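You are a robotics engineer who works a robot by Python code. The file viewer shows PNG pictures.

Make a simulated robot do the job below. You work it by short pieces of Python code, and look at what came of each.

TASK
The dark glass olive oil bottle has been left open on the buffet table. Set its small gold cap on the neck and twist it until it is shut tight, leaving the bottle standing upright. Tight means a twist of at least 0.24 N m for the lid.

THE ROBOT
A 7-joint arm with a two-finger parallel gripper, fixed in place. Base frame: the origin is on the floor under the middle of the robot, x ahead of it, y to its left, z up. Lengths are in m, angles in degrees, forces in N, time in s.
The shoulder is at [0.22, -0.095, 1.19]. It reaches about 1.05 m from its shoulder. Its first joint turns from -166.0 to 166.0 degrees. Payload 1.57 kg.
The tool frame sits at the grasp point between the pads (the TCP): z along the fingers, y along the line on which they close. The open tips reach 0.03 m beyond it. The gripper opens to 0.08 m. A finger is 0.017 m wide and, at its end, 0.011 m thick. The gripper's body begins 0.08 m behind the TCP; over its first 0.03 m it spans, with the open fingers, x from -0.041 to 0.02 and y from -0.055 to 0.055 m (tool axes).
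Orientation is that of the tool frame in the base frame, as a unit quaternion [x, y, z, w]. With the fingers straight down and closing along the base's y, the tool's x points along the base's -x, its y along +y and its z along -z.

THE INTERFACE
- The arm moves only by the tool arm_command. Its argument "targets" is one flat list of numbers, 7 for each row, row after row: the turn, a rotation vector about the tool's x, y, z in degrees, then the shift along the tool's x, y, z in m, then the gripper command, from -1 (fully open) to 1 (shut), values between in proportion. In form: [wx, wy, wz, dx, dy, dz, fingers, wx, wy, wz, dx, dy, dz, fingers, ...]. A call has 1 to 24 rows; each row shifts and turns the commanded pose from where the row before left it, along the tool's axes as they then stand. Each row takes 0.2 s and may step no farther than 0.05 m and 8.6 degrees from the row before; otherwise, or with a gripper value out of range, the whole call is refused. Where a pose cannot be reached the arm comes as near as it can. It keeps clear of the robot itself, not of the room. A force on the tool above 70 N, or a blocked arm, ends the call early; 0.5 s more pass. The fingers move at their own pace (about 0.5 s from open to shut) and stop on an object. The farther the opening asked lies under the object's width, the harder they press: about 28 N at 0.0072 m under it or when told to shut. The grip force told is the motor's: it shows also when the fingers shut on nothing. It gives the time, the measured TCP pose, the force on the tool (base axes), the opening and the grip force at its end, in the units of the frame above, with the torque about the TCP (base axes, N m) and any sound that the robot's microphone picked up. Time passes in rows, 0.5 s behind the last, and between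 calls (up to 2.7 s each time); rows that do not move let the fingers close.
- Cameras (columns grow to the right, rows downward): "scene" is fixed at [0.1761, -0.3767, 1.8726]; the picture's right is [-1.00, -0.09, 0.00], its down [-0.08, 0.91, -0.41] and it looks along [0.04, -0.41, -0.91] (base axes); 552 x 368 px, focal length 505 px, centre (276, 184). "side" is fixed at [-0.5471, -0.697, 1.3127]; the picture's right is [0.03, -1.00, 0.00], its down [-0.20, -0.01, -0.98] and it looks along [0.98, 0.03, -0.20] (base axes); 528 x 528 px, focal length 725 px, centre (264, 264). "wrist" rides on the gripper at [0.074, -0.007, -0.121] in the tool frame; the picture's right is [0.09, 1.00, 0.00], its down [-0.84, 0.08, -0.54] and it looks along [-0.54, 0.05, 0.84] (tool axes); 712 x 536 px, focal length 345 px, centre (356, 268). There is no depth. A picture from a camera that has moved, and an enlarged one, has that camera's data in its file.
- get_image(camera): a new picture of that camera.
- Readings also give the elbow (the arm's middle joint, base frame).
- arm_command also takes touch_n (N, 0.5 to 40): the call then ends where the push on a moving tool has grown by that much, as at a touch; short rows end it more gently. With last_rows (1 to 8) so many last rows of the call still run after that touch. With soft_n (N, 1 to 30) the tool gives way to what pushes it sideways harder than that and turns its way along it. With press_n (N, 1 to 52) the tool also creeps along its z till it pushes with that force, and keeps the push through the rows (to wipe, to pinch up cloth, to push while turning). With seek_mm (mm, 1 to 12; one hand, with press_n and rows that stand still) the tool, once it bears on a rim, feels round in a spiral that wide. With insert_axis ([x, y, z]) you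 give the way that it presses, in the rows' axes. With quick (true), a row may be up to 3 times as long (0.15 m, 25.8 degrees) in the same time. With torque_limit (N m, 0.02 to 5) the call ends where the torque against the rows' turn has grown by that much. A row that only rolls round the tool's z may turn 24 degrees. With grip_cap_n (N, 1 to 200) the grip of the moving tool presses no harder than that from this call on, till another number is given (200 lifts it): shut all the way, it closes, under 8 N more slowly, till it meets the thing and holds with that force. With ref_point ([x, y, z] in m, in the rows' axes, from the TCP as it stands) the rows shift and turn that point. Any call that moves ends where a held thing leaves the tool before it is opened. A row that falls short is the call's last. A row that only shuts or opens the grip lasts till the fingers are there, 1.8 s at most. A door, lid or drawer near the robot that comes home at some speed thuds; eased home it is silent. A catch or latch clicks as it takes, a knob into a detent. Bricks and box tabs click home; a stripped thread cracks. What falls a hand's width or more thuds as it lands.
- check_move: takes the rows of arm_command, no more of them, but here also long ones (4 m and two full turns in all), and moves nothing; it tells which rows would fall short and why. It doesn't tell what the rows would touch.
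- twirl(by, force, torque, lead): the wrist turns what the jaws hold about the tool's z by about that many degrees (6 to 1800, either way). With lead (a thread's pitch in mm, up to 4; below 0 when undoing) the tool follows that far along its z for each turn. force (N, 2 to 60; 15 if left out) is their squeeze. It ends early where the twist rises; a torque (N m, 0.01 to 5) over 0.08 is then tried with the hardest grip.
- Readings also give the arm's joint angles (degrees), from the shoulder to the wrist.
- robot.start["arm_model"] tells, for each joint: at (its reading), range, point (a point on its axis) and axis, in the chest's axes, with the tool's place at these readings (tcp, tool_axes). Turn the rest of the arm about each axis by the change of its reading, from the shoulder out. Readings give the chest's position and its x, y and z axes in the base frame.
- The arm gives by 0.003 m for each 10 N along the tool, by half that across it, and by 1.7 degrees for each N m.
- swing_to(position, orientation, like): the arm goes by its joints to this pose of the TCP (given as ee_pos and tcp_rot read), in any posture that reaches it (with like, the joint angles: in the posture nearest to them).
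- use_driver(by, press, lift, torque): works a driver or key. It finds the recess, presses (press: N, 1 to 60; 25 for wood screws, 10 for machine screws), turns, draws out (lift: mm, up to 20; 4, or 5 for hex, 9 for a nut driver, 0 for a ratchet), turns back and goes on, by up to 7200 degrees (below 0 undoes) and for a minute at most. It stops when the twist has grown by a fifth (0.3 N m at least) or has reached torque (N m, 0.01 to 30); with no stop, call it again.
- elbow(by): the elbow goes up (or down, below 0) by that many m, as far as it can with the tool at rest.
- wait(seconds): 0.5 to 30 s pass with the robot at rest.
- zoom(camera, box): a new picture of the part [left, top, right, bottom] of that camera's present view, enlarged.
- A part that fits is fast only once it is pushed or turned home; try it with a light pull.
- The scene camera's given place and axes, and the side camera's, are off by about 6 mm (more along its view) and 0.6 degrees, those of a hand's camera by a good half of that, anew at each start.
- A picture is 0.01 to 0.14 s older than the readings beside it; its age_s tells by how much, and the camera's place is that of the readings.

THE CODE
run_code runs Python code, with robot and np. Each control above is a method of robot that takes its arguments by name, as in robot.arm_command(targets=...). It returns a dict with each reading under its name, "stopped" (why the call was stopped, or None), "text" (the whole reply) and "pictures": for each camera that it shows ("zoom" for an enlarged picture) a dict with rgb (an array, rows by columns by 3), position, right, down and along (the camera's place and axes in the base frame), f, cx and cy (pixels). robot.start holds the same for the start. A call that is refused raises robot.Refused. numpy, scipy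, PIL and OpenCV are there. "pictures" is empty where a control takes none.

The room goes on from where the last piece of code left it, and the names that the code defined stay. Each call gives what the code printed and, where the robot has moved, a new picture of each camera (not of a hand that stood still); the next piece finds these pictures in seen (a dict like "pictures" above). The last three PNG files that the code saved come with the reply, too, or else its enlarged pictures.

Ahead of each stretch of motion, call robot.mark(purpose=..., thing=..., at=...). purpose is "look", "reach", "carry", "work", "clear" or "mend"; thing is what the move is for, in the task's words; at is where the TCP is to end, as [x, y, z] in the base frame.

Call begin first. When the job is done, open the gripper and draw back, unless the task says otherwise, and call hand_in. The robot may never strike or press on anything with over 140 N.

Request:
begin()

```text
The code runs in /workdir/runs/start0.
time: 0.0
ee_pos: [-0.0888, -0.6058, 1.258]
tcp_rot: [0.001, 1.0, 0.001, 0.0]
contact_force: [1.0, -0.7, 0.5]
wrist_torque: [-0.01, 0.01, 0.03]
width: 0.0799
grasp_force: 0.1
joint angles: [127.7, 24.7, 9.1, 83.9, -28.6, 85.1, -142.9]
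elbow: [0.0927, -0.2708, 1.5693]
chest position: [0.2209, -0.0024, 1.1893]
chest axes: [[1.0, 0.0, -0.0004], [0.0, 1.0, 0.0015], [0.0004, -0.0015, 1.0]]
at 0 s; pictures: scene, wrist, side
```

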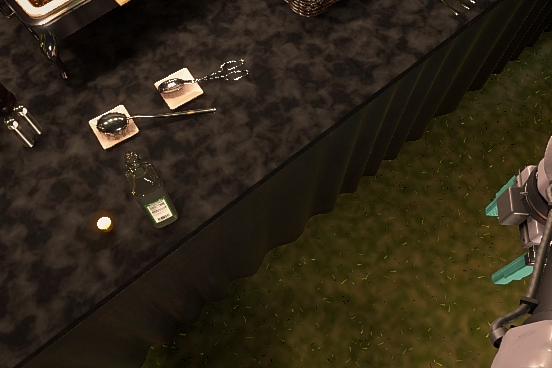

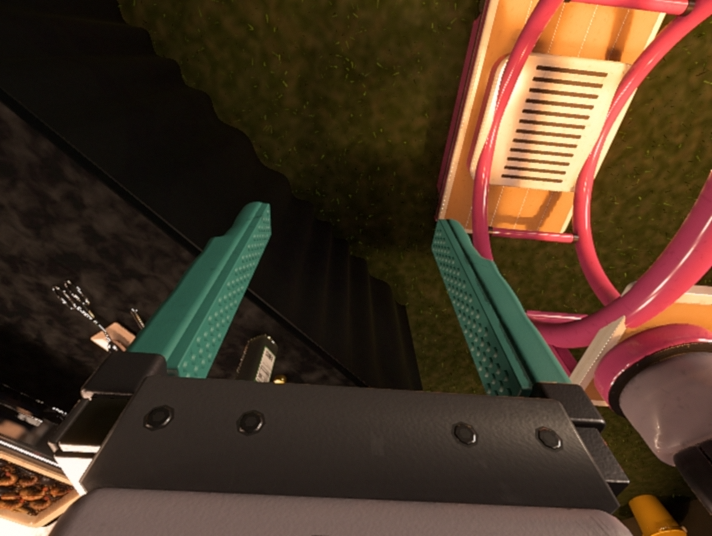

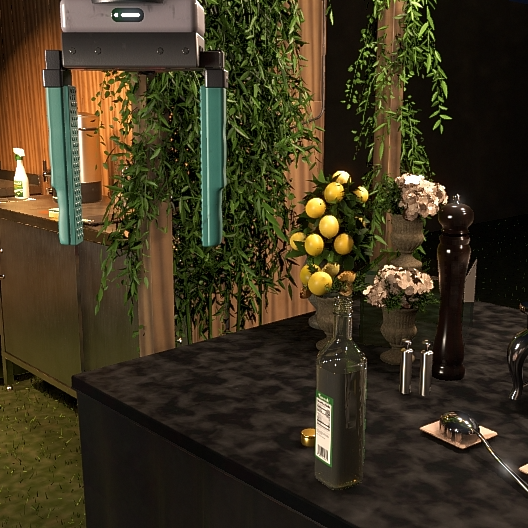

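```python
import numpy as np
from PIL import Image
print(robot.start.keys())
print(robot.start["arm_model"])
for k,p in robot.start["pictures"].items():
    print(k,{a:b for a,b in p.items() if a!='rgb'})
z1=robot.zoom(camera="scene",box=[85,140,185,240])
z2=robot.zoom(camera="side",box=[290,280,390,380])
z3=robot.zoom(camera="side",box=[285,400,385,500])
for z in (z1,z2,z3):
    p=z["pictures"]["zoom"]; print({a:b for a,b in p.items() if a!='rgb'}, p['rgb'].shape)
```

```text
dict_keys(['stopped', 'text', 'time', 'ee_pos', 'tcp_rot', 'contact_force', 'wrist_torque', 'width', 'grasp_force', 'joint angles', 'elbow', 'chest position', 'chest axes', 'pictures', 'arm_model'])
{'at': [127.71, 24.67, 9.09, 83.93, -28.64, 85.11, -142.86], 'range': [[-164.0, 164.0], [-84.0, 118.0], [-147.0, 147.0], [2.0, 147.0], [-164.0, 164.0], [-164.0, 164.0], [-172.0, 172.0]], 'point': [[-0.0004, -0.0934, -0.1493], [-0.0004, -0.0932, 0.0007], [-0.0338, -0.1361, 0.1192], [-0.1288, -0.2689, 0.3791], [-0.1925, -0.3819, 0.379], [-0.3101, -0.6014, 0.2971], [-0.31, -0.6015, 0.2271]], 'axis': [[0.0004, -0.0015, -1.0], [0.7911, -0.6117, 0.0012], [-0.2557, -0.3289, 0.9091], [0.869, -0.4903, 0.067], [-0.4484, -0.8374, -0.3127], [0.5231, -0.6912, -0.4986], [0.0004, -0.002, -1.0]], 'slides': [False, False, False, False, False, False, False], 'tcp': [-0.31, -0.6018, 0.0721], 'tool_axes': [[-1.0, 0.0, -0.0004], [0.0, 1.0, -0.002], [0.0004, -0.002, -1.0]]}
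scene {'position': array([ 0.1761, -0.3767,  1.8726]), 'right': array([-0.9963, -0.0861,  0.    ]), 'down': array([-0.0784,  0.9076, -0.4124]), 'along': array([ 0.0355, -0.4108, -0.911 ]), 'f': 504.9, 'cx': 276.0, 'cy': 184.0, 'age_s': 0.041}
wrist {'position': array([-0.1633, -0.6136,  1.3794]), 'right': array([-0.0925,  0.9957,  0.0011]), 'down': array([0.8368, 0.0771, 0.542 ]), 'along': array([ 0.5396,  0.0512, -0.8403]), 'f': 345.3, 'cx': 356.0, 'cy': 268.0, 'age_s': 0.021}
side {'position': array([-0.5471, -0.697 ,  1.3127]), 'right': array([ 0.0336, -0.9994,  0.    ]), 'down': array([-0.2023, -0.0068, -0.9793]), 'along': array([ 0.9787,  0.0329, -0.2025]), 'f': 725.3, 'cx': 264.0, 'cy': 264.0, 'age_s': 0.083}
{'position': array([ 0.1761, -0.3767,  1.8726]), 'right': array([-0.9963, -0.0861,  0.    ]), 'down': array([-0.0784,  0.9076, -0.4124]), 'along': array([ 0.0355, -0.4108, -0.911 ]), 'f': 1858.2, 'cx': 794.9, 'cy': 161.9, 'age_s': 0.041} (368, 552, 3)
{'position': array([-0.5471, -0.697 ,  1.3127]), 'right': array([ 0.0336, -0.9994,  0.    ]), 'down': array([-0.2023, -0.0068, -0.9793]), 'along': array([ 0.9787,  0.0329, -0.2025]), 'f': 3829.8, 'cx': -137.3, 'cy': -84.5, 'age_s': 0.083} (528, 528, 3)
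{'position': array([-0.5471, -0.697 ,  1.3127]), 'right': array([ 0.0336, -0.9994,  0.    ]), 'down': array([-0.2023, -0.0068, -0.9793]), 'along': array([ 0.9787,  0.0329, -0.2025]), 'f': 3829.8, 'cx': -110.9, 'cy': -718.1, 'age_s': 0.083} (528, 528, 3)
at 0 s; pictures: 002_zoom.png, 003_zoom.png, 004_zoom.png
```

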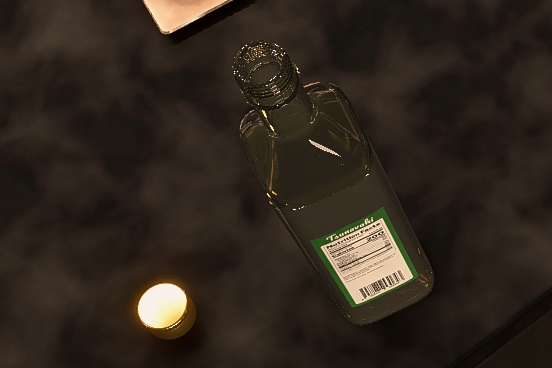

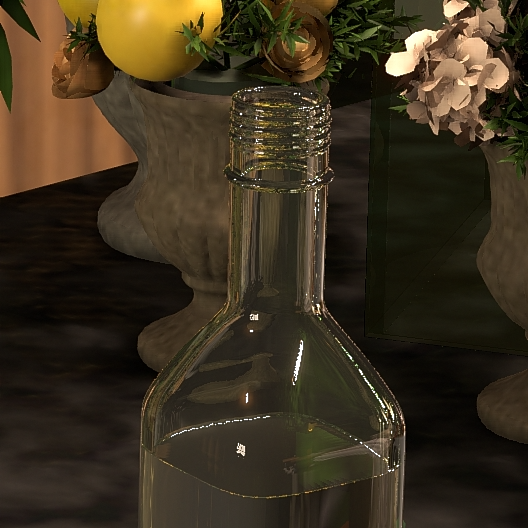

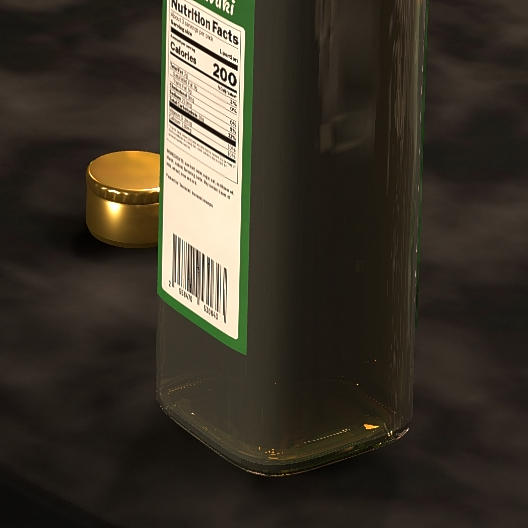

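```python
from scipy.spatial.transform import Rotation as R
def ray(p,u,v):
    d=np.array(p['along'])+np.array(p['right'])*(u-p['cx'])/p['f']+np.array(p['down'])*(v-p['cy'])/p['f']
    return np.array(p['position']),d/np.linalg.norm(d)
def tri(rs):
    A=np.zeros((3,3));b=np.zeros(3)
    for o,d in rs:
        M=np.eye(3)-np.outer(d,d);A+=M;b+=M@o
    x=np.linalg.solve(A,b)
    return x,[np.linalg.norm(np.cross(x-o,d)) for o,d in rs]
def proj(p,X):
    v=np.array(X)-p['position'];z=v@p['along']
    return np.array([p['cx']+p['f']*(v@p['right'])/z,p['cy']+p['f']*(v@p['down'])/z])
def onz(p,u,v,z):
    o,d=ray(p,u,v);return o+d*(z-o[2])/d[2]
P1,P2,P3=[z['pictures']['zoom'] for z in (z1,z2,z3)]
print('neck',tri([ray(P1,262,65),ray(P2,281,97)]))
print('cap',tri([ray(P1,162.5,305),ray(P3,131,170)]))
za=robot.zoom(camera="scene",box=[74,203,134,243])['pictures']['zoom']
zb=robot.zoom(camera="scene",box=[104,142,164,182])['pictures']['zoom']
zc=robot.zoom(camera="scene",box=[130,196,190,236])['pictures']['zoom']
for n,z in zip('abc',(za,zb,zc)):
    im=(255*(z['rgb']/255.)**0.6).astype(np.uint8)
    Image.fromarray(im).resize((1104,736),Image.LANCZOS).save(f'z{n}.png')
```

```text
neck (array([ 0.47675111, -0.77743524,  1.05063686]), [np.float64(0.0001848380548802714), np.float64(0.00018483805488038845)])
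cap (array([ 0.60143772, -0.73622874,  0.78443529]), [np.float64(0.00012905836258971204), np.float64(0.00012905836258973068)])
at 0 s; pictures: za.png, zb.png, zc.png
```

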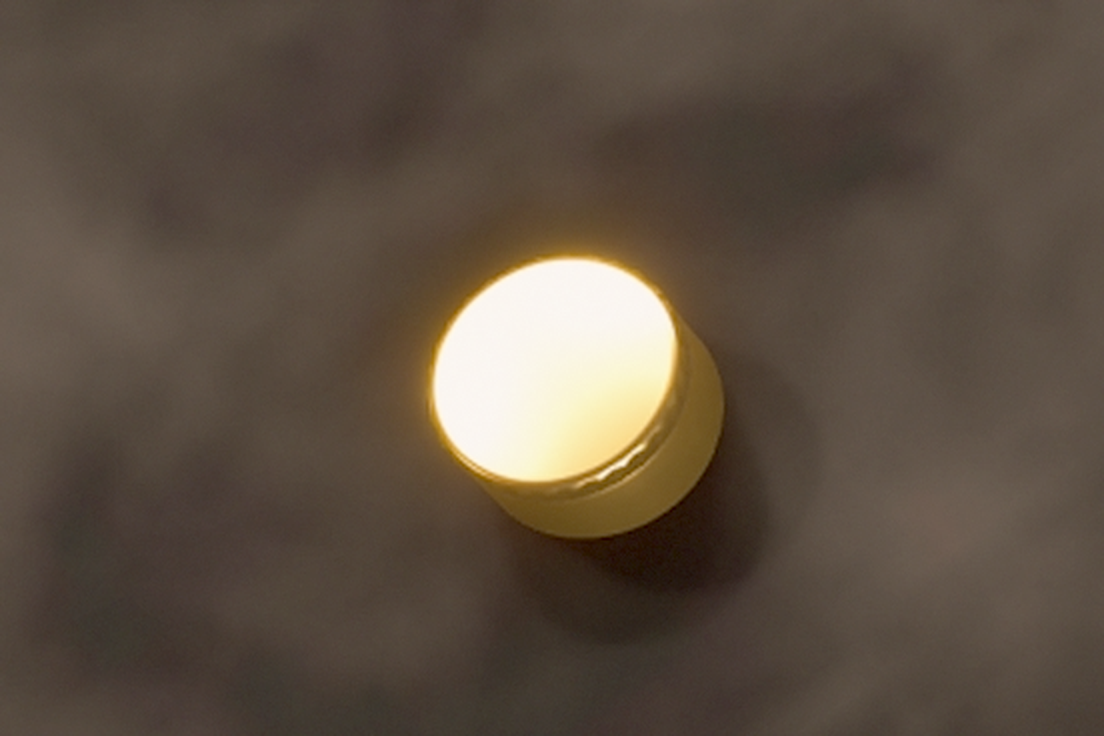

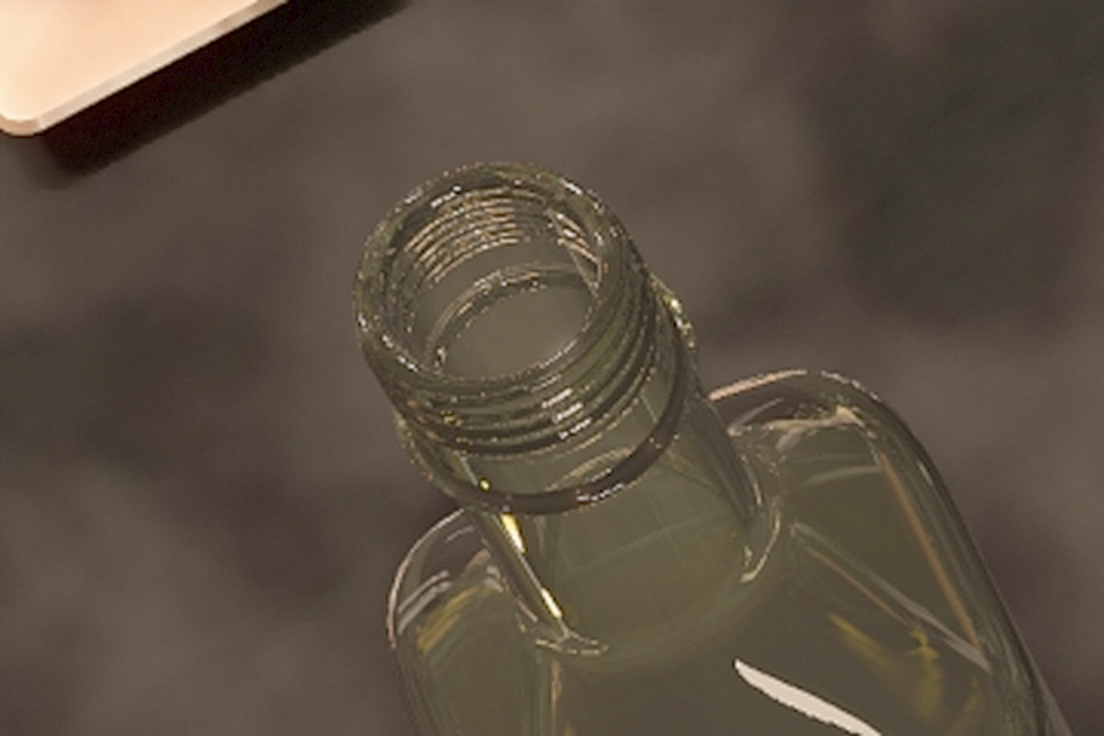

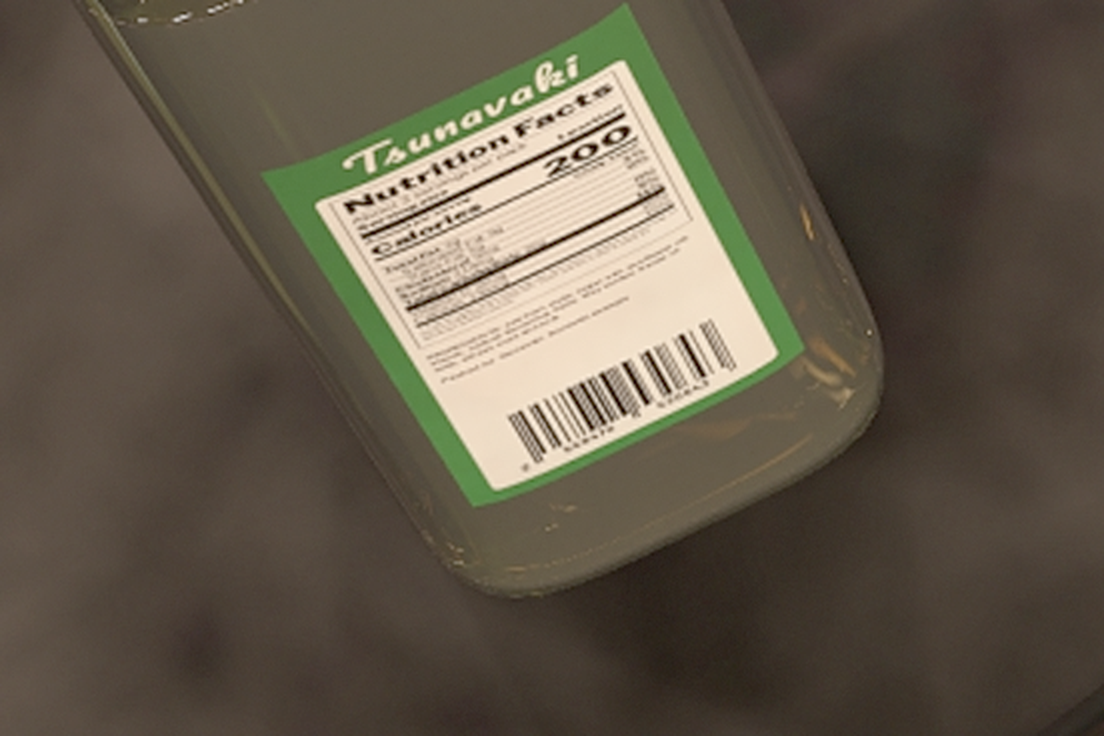

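```python
from scipy.spatial.transform import Slerp
from scipy.interpolate import CubicSpline
S0=robot.start['pictures']
print('cap',tri([ray(za,555/2,370/2),ray(P3,136,170)]))
print('neck',tri([ray(zb,492/2,277/2),ray(P2,281,97)]))
for n,uv in dict(mill=(450,375),salt=(406,394),salt2=(425,395),vase=(327,345)).items(): print(n,onz(S0['side'],*uv,0.764))
def down(yaw): # tool x points to azimuth yaw
    a=np.radians(yaw);x=np.array([np.cos(a),np.sin(a),0]);z=np.array([0,0,-1.]);return R.from_matrix(np.c_[x,np.cross(z,x),z])
def rows_from(p0,r0,poses):
    out=[];p=np.array(p0);r=r0
    for pp,rr,g in poses:
        out+=list((r.inv()*rr).as_rotvec(degrees=True))+list(r.inv().apply(np.array(pp)-p))+[g]
        p=np.array(pp);r=rr
    return [float(v) for v in out]
def ease(n,k=0.7):
    t=np.arange(1,n+1)/n
    return (1-k)*t+k*(3*t*t-2*t**3)
def line(st,p1,r1,g,n,g0=None,k=0.7):
    p0=np.array(st['ee_pos']);r0=R.from_quat(st['tcp_rot']);sl=Slerp([0,1],R.concatenate([r0,r1]))
    return rows_from(p0,r0,[(p0+(np.array(p1)-p0)*s,sl(min(s,1)),g if g0 is None else g0+(g-g0)*s) for s in ease(n,k)])
def show(s):
    print(s['text'])
st=robot.start
rw=line(st,[0.595,-0.735,1.14],down(285),-0.4,20,g0=-1)
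print(robot.check_move(targets=rw)['text'])
print(robot.check_move(targets=rw+[0,0,0,0,0,0.345,-0.4])['text'])
r=robot.check_move(targets=rows_from(st['ee_pos'],R.from_quat(st['tcp_rot']),[([0.595,-0.735,1.14],down(285),0),([0.601,-0.737,0.795],down(285),0),([0.601,-0.737,1.11],down(285),0),([0.477,-0.777,1.11],down(285),0),([0.477,-0.777,1.07],down(285),0)])+[0,0,100,0,0,0,0]*3+[0,0,10,0,0,0,0]*5)
print(r)
```

```text
cap (array([ 0.60177597, -0.73692298,  0.78388729]), [np.float64(0.0008711189928697439), np.float64(0.0008711189928695148)])
neck (array([ 0.47771325, -0.77799751,  1.05064468]), [np.float64(0.00036340015842914144), np.float64(0.00036340015842904375)])
mill [ 0.9421005  -1.04647725  0.764     ]
salt [ 0.83038888 -0.9350184   0.764     ]
salt2 [ 0.82635602 -0.97205004  0.764     ]
vase [ 1.14021853 -0.79318317  0.764     ]
every row is in reach
every row is in reach
{'stopped': None, 'text': 'would fall short: row 4, 5 (row 4: joint 7 at its end (1 is at the shoulder); short by 0.071 m and 0.0 degrees; another posture of the arm reaches the last pose)', 'would fall short': 'row 4, 5 (row 4: joint 7 at its end (1 is at the shoulder); short by 0.071 m and 0.0 degrees; another posture of the arm reaches the last pose)', 'pictures': {}}
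at 0 s; pictures: scene, wrist, side
```

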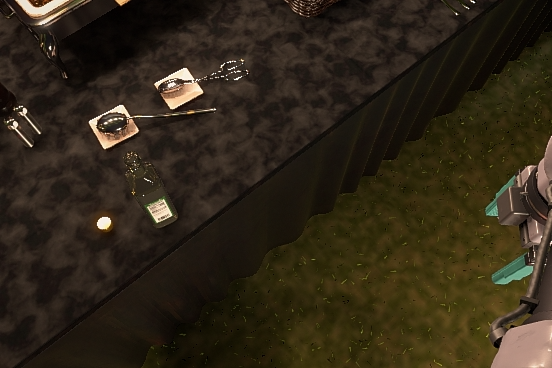

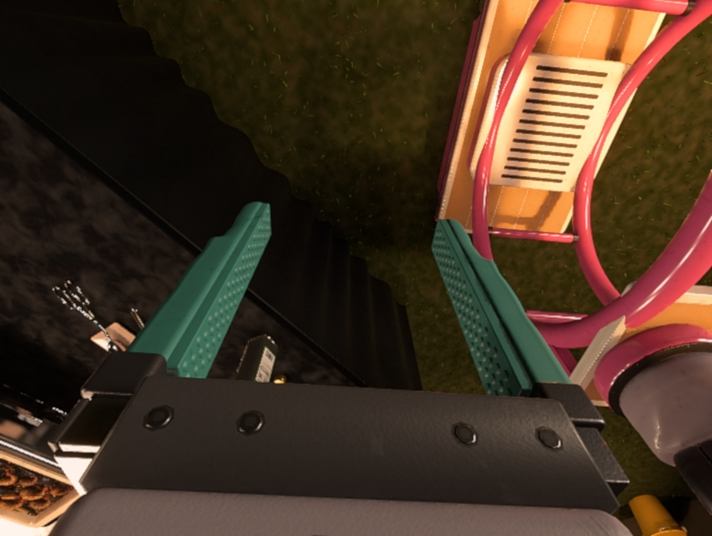

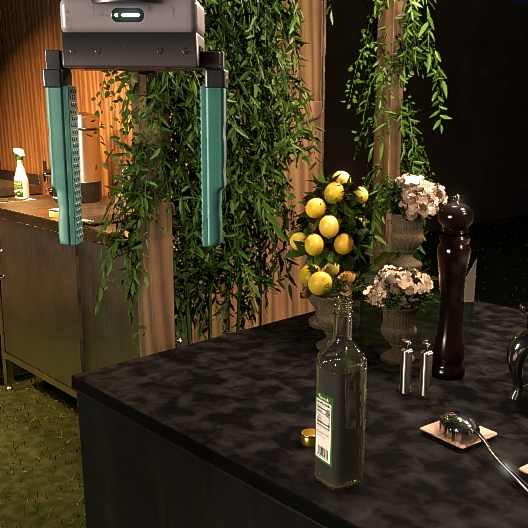

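```python
for yaw in (275,270,260,250):
    rw=line(st,[0.595,-0.735,1.14],down(yaw),-0.4,8,g0=-1)
    r=robot.check_move(targets=rw+rows_from([0.595,-0.735,1.14],down(yaw),[([0.601,-0.737,0.795],down(yaw),0),([0.601,-0.737,1.11],down(yaw),0),([0.477,-0.777,1.11],down(yaw),0),([0.477,-0.777,1.07],down(yaw),0)])+[0,0,100,0,0,0,0]*3+[0,0,10,0,0,0,0]*5)
    print(yaw,r['text'])
```

```text
275 every row is in reach
270 every row is in reach
260 every row is in reach
250 every row is in reach
at 0 s; pictures: scene, wrist, side
```

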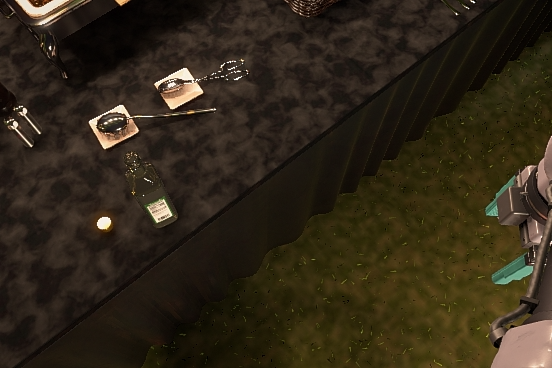

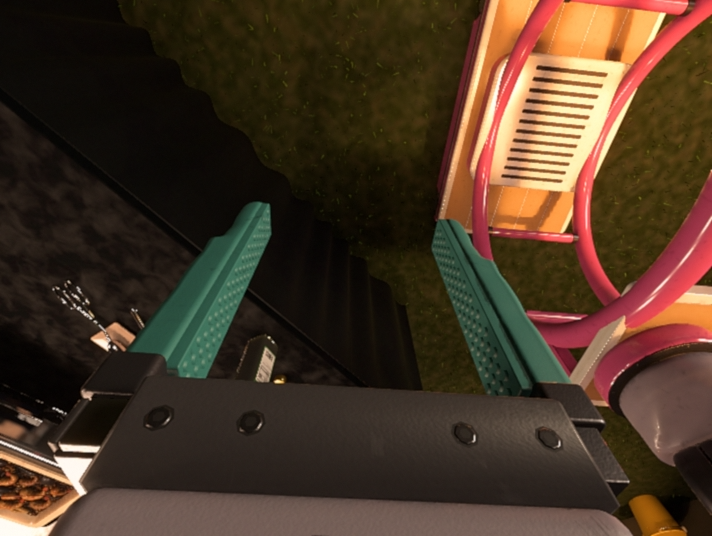

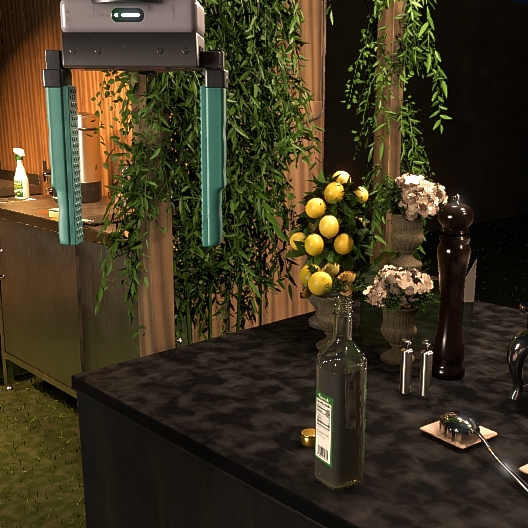

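```python
from math import comb
def bez(st,ctrl,r1,g,n,g0=None,k=0.7):
    P=np.array([st['ee_pos']]+list(ctrl),float);m=len(P)-1
    t=np.linspace(0,1,600)[:,None]
    C=sum(comb(m,i)*t**i*(1-t)**(m-i)*P[i] for i in range(m+1))
    L=np.r_[0,np.cumsum(np.linalg.norm(np.diff(C,axis=0),axis=1))];L/=L[-1]
    r0=R.from_quat(st['tcp_rot']);sl=Slerp([0,1],R.concatenate([r0,r1]))
    poses=[(np.array([np.interp(s,L,C[:,j]) for j in range(3)]),sl(min(s,1)),g if g0 is None else g0+(g-g0)*s) for s in ease(n,k)]
    return rows_from(P[0],r0,poses),poses
rw,poses=bez(st,[[0.58,-0.733,1.26],[0.601,-0.737,1.11]],down(270),-0.4,22,g0=-1)
print(np.round([p[0] for p in poses],3)[-9:], np.linalg.norm(np.array(rw).reshape(-1,7)[:,3:6],axis=1).max())
c=robot.check_move(targets=rw);print(c['text'])
if 'every row' in c['text']:
    robot.mark(purpose="reach",thing="small gold cap",at=[0.601,-0.737,0.797])
    st=robot.arm_command(targets=rw);show(st)
```

```text
[[ 0.409 -0.7    1.224]
 [ 0.449 -0.708  1.215]
 [ 0.487 -0.715  1.204]
 [ 0.521 -0.722  1.191]
 [ 0.55  -0.727  1.175]
 [ 0.573 -0.732  1.158]
 [ 0.589 -0.735  1.14 ]
 [ 0.598 -0.736  1.123]
 [ 0.601 -0.737  1.11 ]] 0.04575492453318575
every row is in reach
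time: 5.6
ee_pos: [0.6023, -0.7337, 1.1106]
tcp_rot: [0.707, -0.707, -0.002, 0.001]
contact_force: [0.1, 0.7, -0.2]
wrist_torque: [0.02, 0.0, 0.0]
width: 0.0573
grasp_force: 0.1
joint angles: [72.6, 54.4, 30.3, 58.0, -51.1, 87.4, -161.6]
elbow: [0.3514, -0.4465, 1.4123]
joints allow a turn about the tool's z of: [360.0, -10.0]
chest position: [0.2212, -0.0029, 1.1898]
chest axes: [[1.0, 0.0, -0.0009], [0.0, 1.0, 0.002], [0.0009, -0.002, 1.0]]
at 6 s; pictures: scene, wrist, side
```

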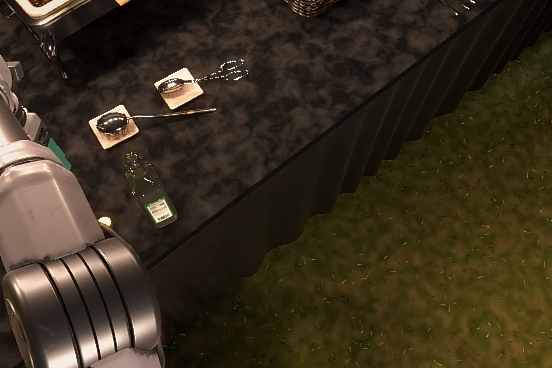

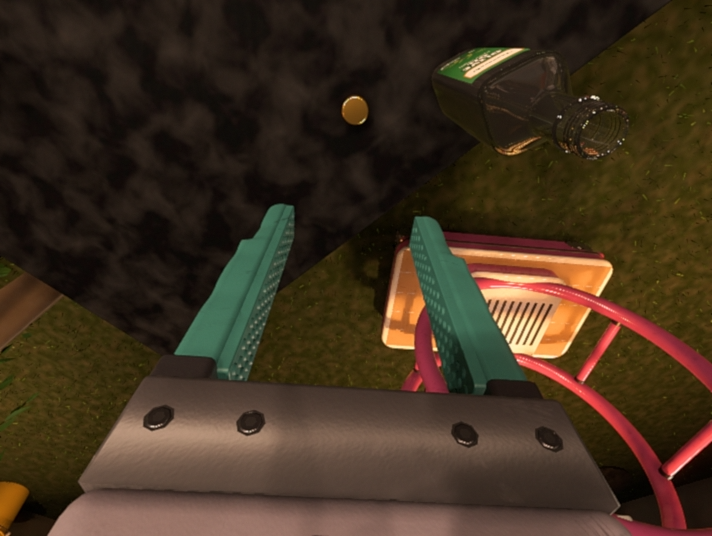

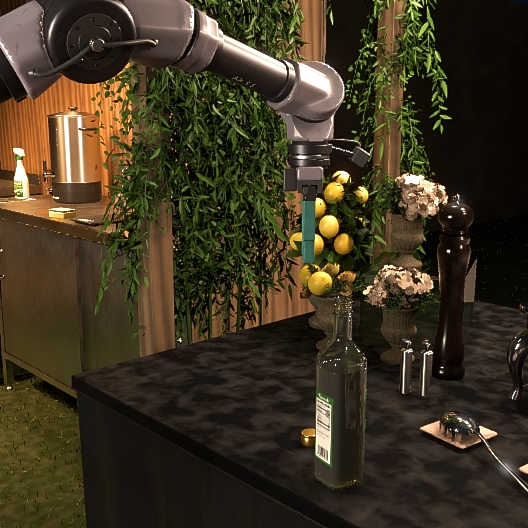

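```python
stA=st;A=dict(seen)
am=robot.start['arm_model']
def fk(q,s):
    C=np.array(s['chest axes']).T;c=np.array(s['chest position'])
    Rm=np.eye(3);t=np.zeros(3);pts=[];axs=[]
    for i in range(7):
        p=np.array(am['point'][i]);a=np.array(am['axis'][i]);a=a/np.linalg.norm(a)
        pts.append(c+C@(Rm@p+t));axs.append(C@Rm@a)
        Q=R.from_rotvec(a*np.radians(q[i]-am['at'][i])).as_matrix()
        t=Rm@(p-Q@p)+t;Rm=Rm@Q
    return np.array(pts),np.array(axs),c+C@(Rm@np.array(am['tcp'])+t),C@Rm@np.array(am['tool_axes']).T
pts,axs,tcp,Rt=fk(st['joint angles'],st);print(pts.round(3),axs.round(3),tcp)
def zz(cam,box,name,gam=0.65,sc=2):
    z=robot.zoom(camera=cam,box=box)['pictures']['zoom']
    im=(255*(z['rgb']/255.)**gam).astype(np.uint8)
    Image.fromarray(im).resize((im.shape[1]*sc,im.shape[0]*sc),Image.LANCZOS).save(name+'.png');return z
wA_neck=zz('wrist',[535,85,655,175],'a1')
wA_f=zz('wrist',[250,85,460,243],'a2')
sA_f=zz('side',[275,210,375,310],'a3')
print(proj(wA_neck,[0.4777,-0.778,1.0506])*2,proj(wA_f,[0.6018,-0.7369,0.784])*2)
def T(s,v): return np.array(s['ee_pos'])+R.from_quat(s['tcp_rot']).apply(v)
for sy in(-1,1):
    X=T(st,[0,sy*st['width']/2,0.03]);print(proj(wA_f,X)*2,proj(sA_f,X)*2)
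print(st['ee_pos'],st['tcp_rot'])
```

```text
[[ 0.221 -0.096  1.04 ]
 [ 0.221 -0.096  1.19 ]
 [ 0.253 -0.197  1.266]
 [ 0.352 -0.447  1.415]
 [ 0.429 -0.551  1.414]
 [ 0.603 -0.732  1.339]
 [ 0.603 -0.732  1.269]] [[-0.     0.    -1.   ]
 [ 0.954  0.299 -0.   ]
 [ 0.243 -0.776  0.582]
 [ 0.736  0.538  0.41 ]
 [ 0.664 -0.69  -0.288]
 [ 0.819  0.274 -0.504]
 [-0.005  0.    -1.   ]] [ 0.60195248 -0.73219289  1.11388674]
[837.72350699 696.07727965] [705.92075605 204.72318118]
[296.70263127 938.0996066 ] [370.81922539 502.27141265]
[1096.69189217 1005.56470217] [381.83879082 575.0499562 ]
[0.6023, -0.7337, 1.1106] [0.707, -0.707, -0.002, 0.001]
at 6 s; pictures: a1.png, a2.png, a3.png
```

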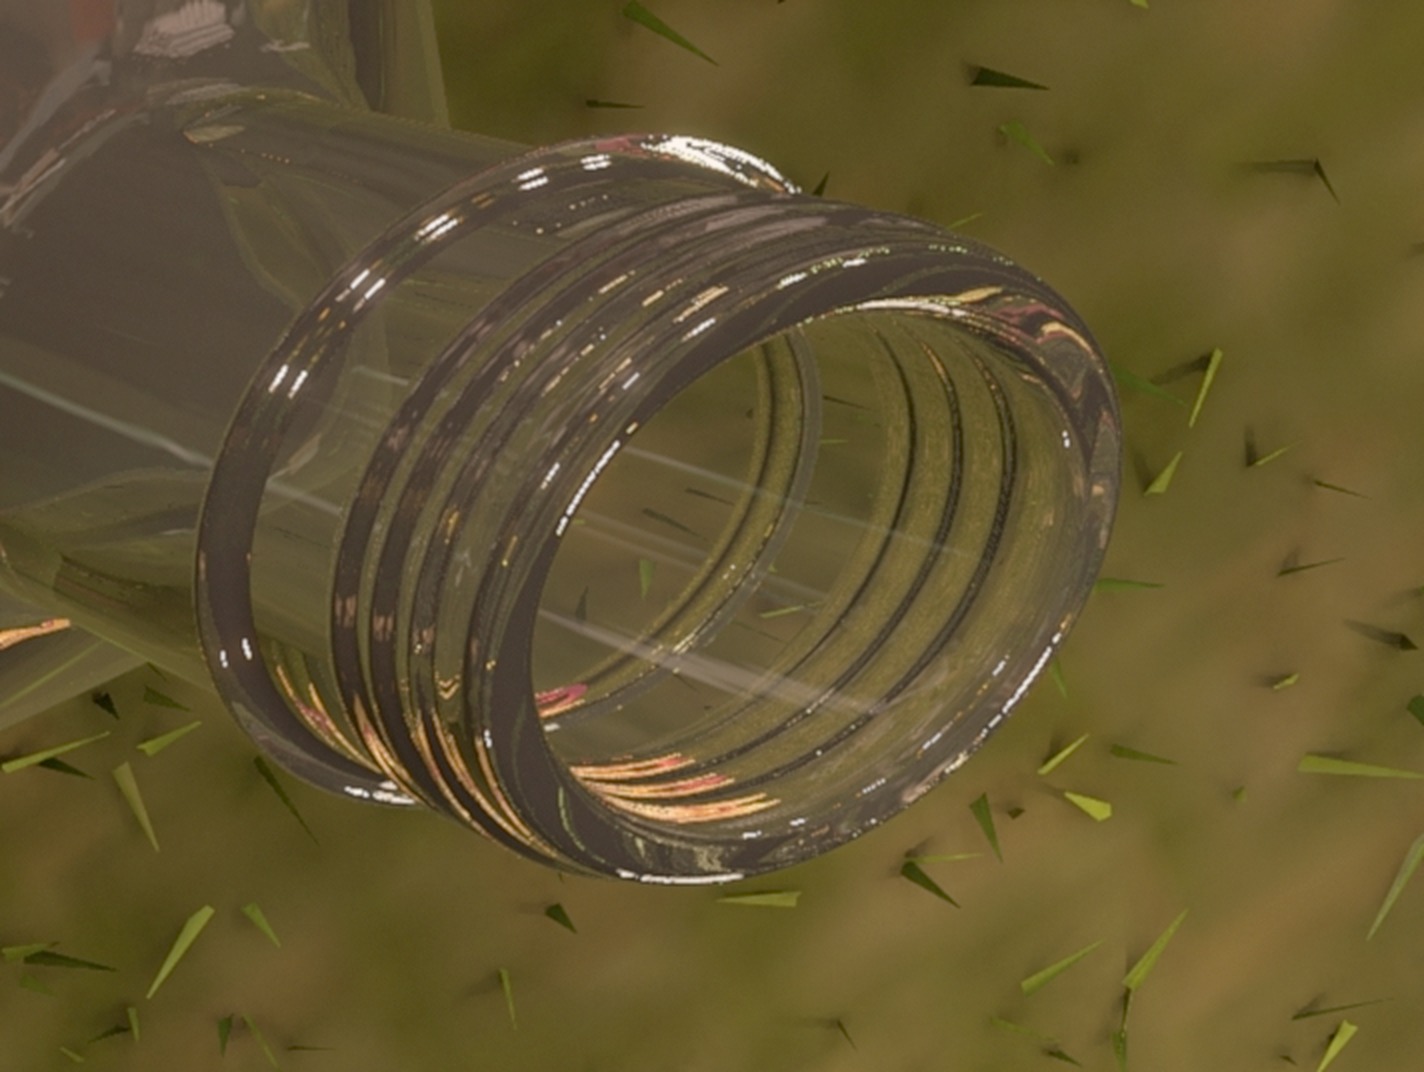

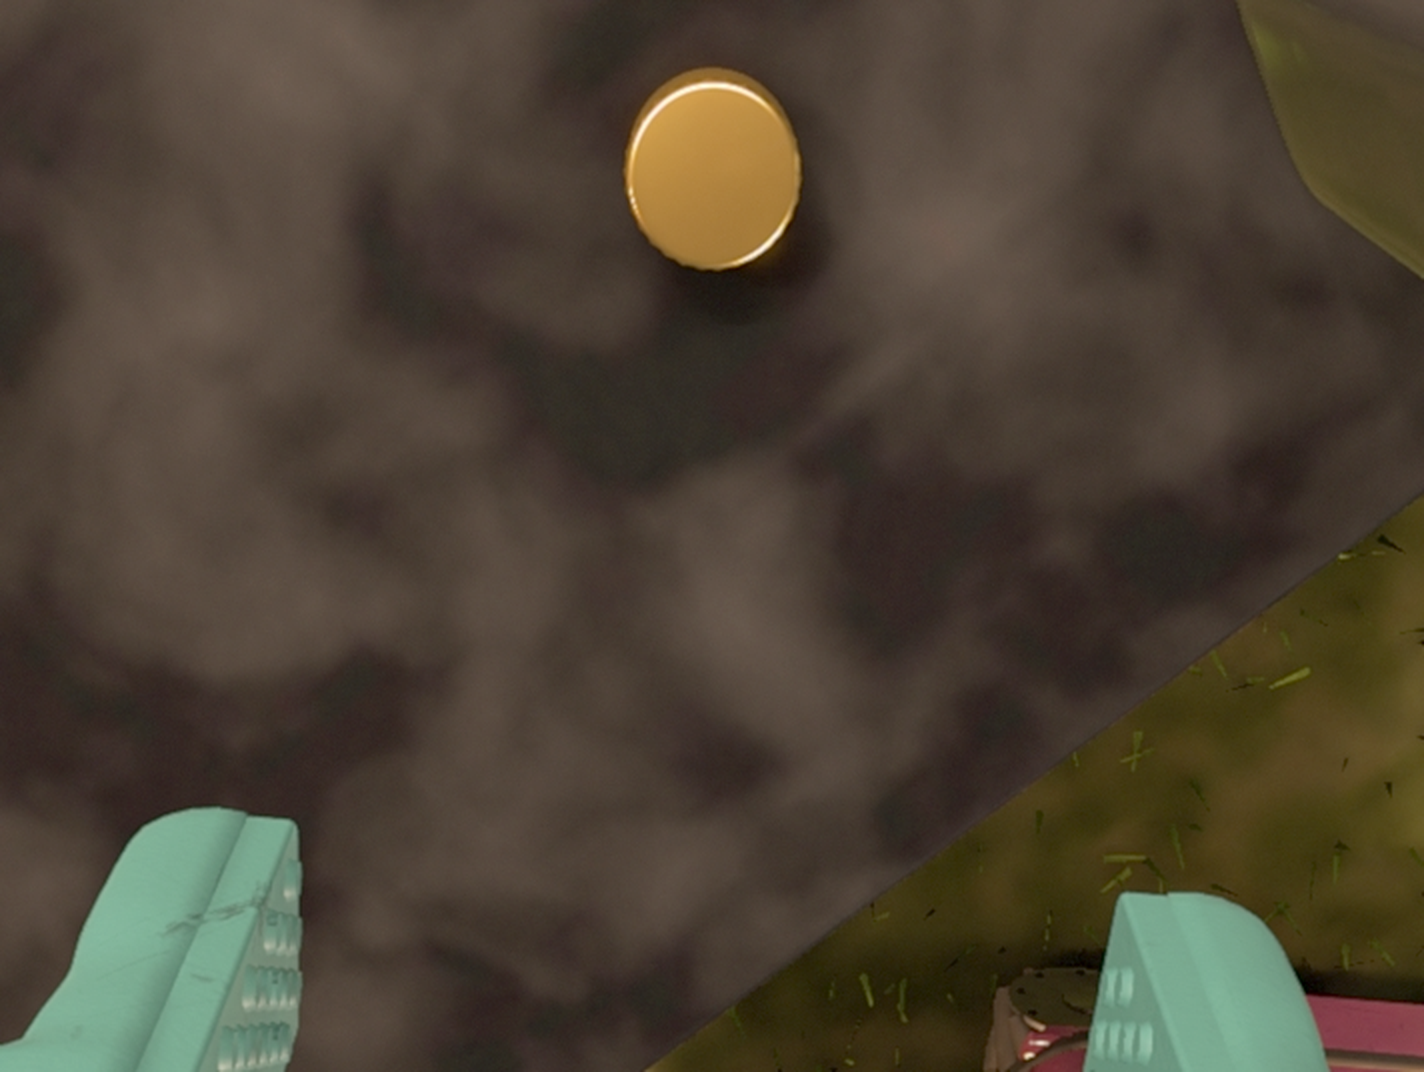

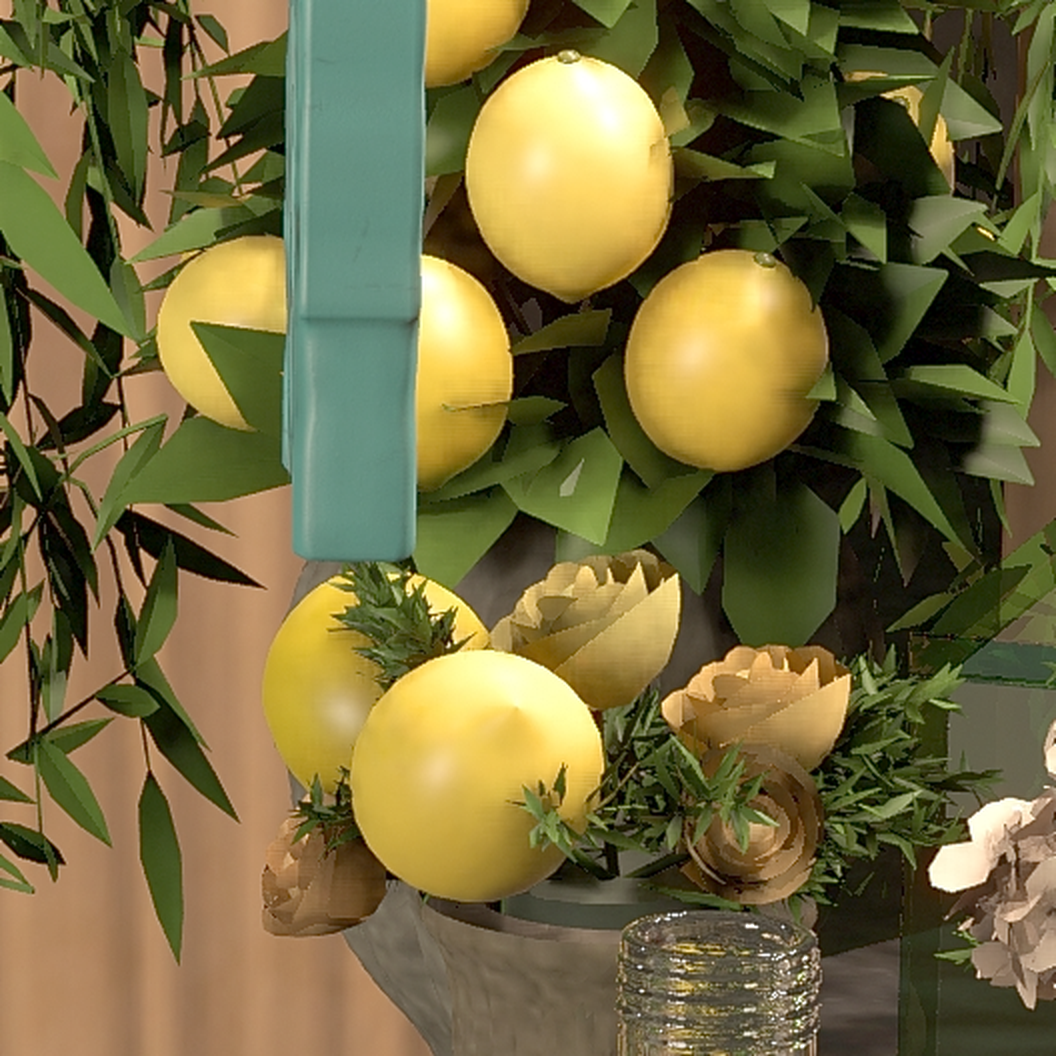

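```python
def corr(p,du,dv):
    q=dict(p);q['cx']=p['cx']+du*p['f'];q['cy']=p['cy']+dv*p['f'];return q
pf=proj(sA_f,T(stA,[0,stA['width']/2+0.007,0.03]))
sd=(np.array([354,562])/2-pf)/sA_f['f'];print(sd)
for sy,o in((-1,(295,821)),(1,(1122,893))):
    print(proj(wA_f,T(stA,[0.0085,sy*stA['width']/2,0.03]))*2,o)
print('neck',tri([ray(wA_neck,812/2,567/2),ray(corr(P2,*sd),281,97)]))
print('cap',tri([ray(wA_f,714/2,174/2),ray(corr(P3,*sd),136,170)]))
w=zz('side',[230,30,390,210],'a1')
w=zz('scene',[0,30,240,260],'a2')
print(proj(w,pts[5])*2)
```

```text
[-0.00382    -0.00292887]
[296.25730557 826.05587519] (295, 821)
[1118.6620328   897.45209708] (1122, 893)
neck (array([ 0.47881559, -0.7821343 ,  1.04701559]), [np.float64(0.00028446604107656894), np.float64(0.00028446604107663345)])
cap (array([ 0.60072087, -0.74199715,  0.78103017]), [np.float64(0.00043430317704991935), np.float64(0.00043430317704992185)])
[-101.92198346  153.17637567]
at 6 s; pictures: a1.png, a2.png
```

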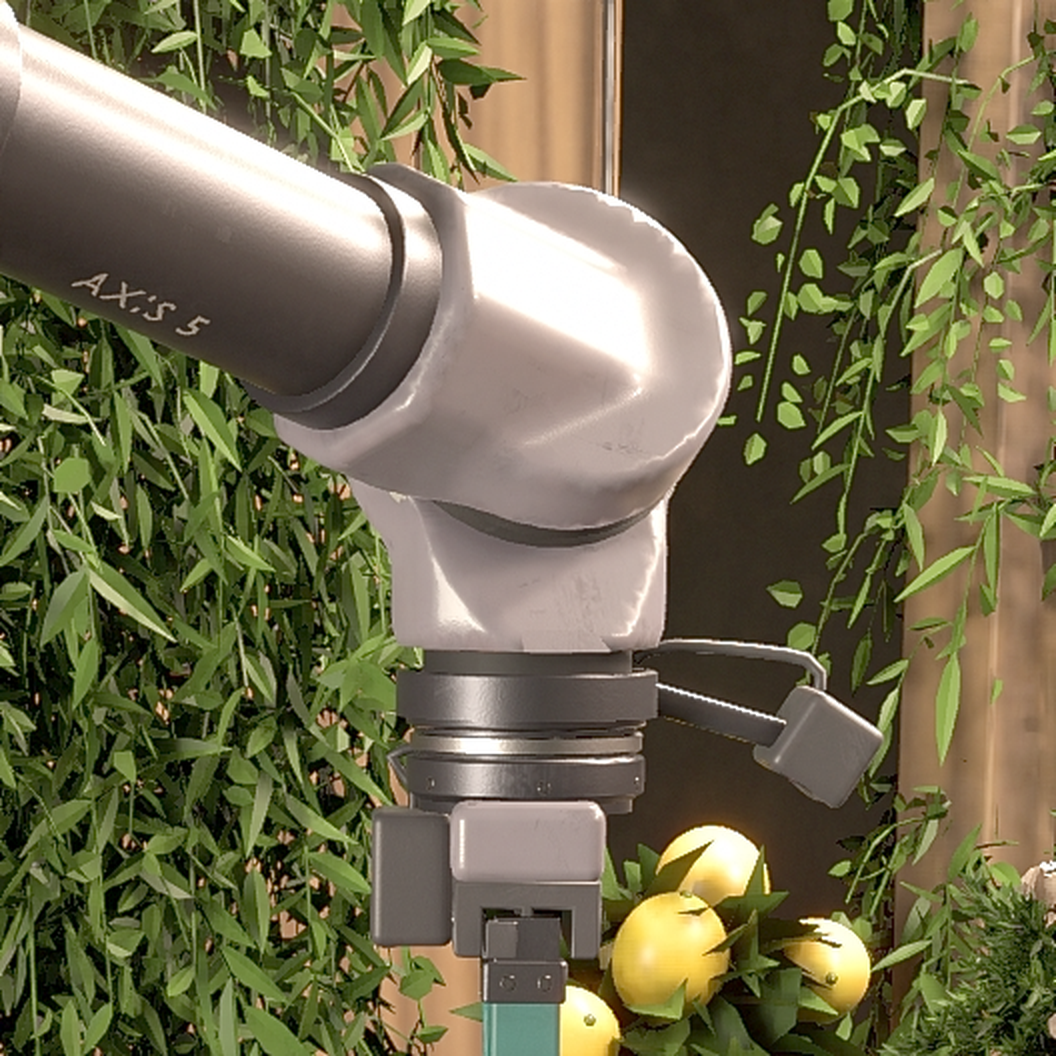

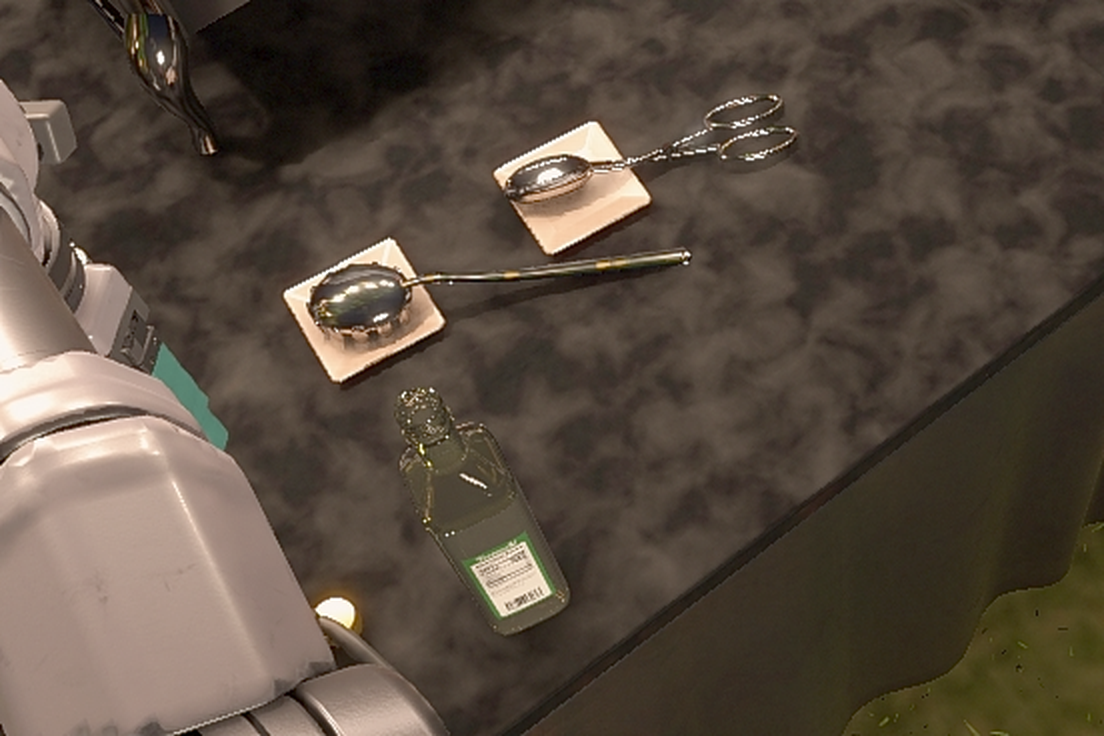

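```python
rw=line(st,[0.6008,-0.742,0.83],down(270),-0.4,10)
print(robot.check_move(targets=rw)['text'])
robot.mark(purpose="reach",thing="small gold cap",at=[0.601,-0.742,0.794])
st=robot.arm_command(targets=rw);show(st)
stB=st
wB=zz('wrist',[250,120,460,278],'a1')
sB=zz('side',[270,370,358,458],'a2')
print(proj(wB,[0.6007,-0.742,0.781])*2)
```

```text
every row is in reach
time: 7.9
ee_pos: [0.5994, -0.7432, 0.8341]
tcp_rot: [0.708, -0.706, 0.003, 0.001]
contact_force: [-0.3, 0.2, -0.2]
wrist_torque: [0.03, 0.02, -0.04]
width: 0.0573
grasp_force: 0.1
joint angles: [71.9, 75.9, 27.6, 57.3, -50.9, 62.5, -149.9]
elbow: [0.3705, -0.4947, 1.2624]
joints allow a turn about the tool's z of: [360.0, -20.0]
chest position: [0.2212, -0.003, 1.1898]
chest axes: [[1.0, 0.0, -0.0009], [0.0, 1.0, 0.0021], [0.0009, -0.0021, 1.0]]
[696.96335792 646.2295272 ]
at 8 s; pictures: scene, wrist, side, a1.png, a2.png
```

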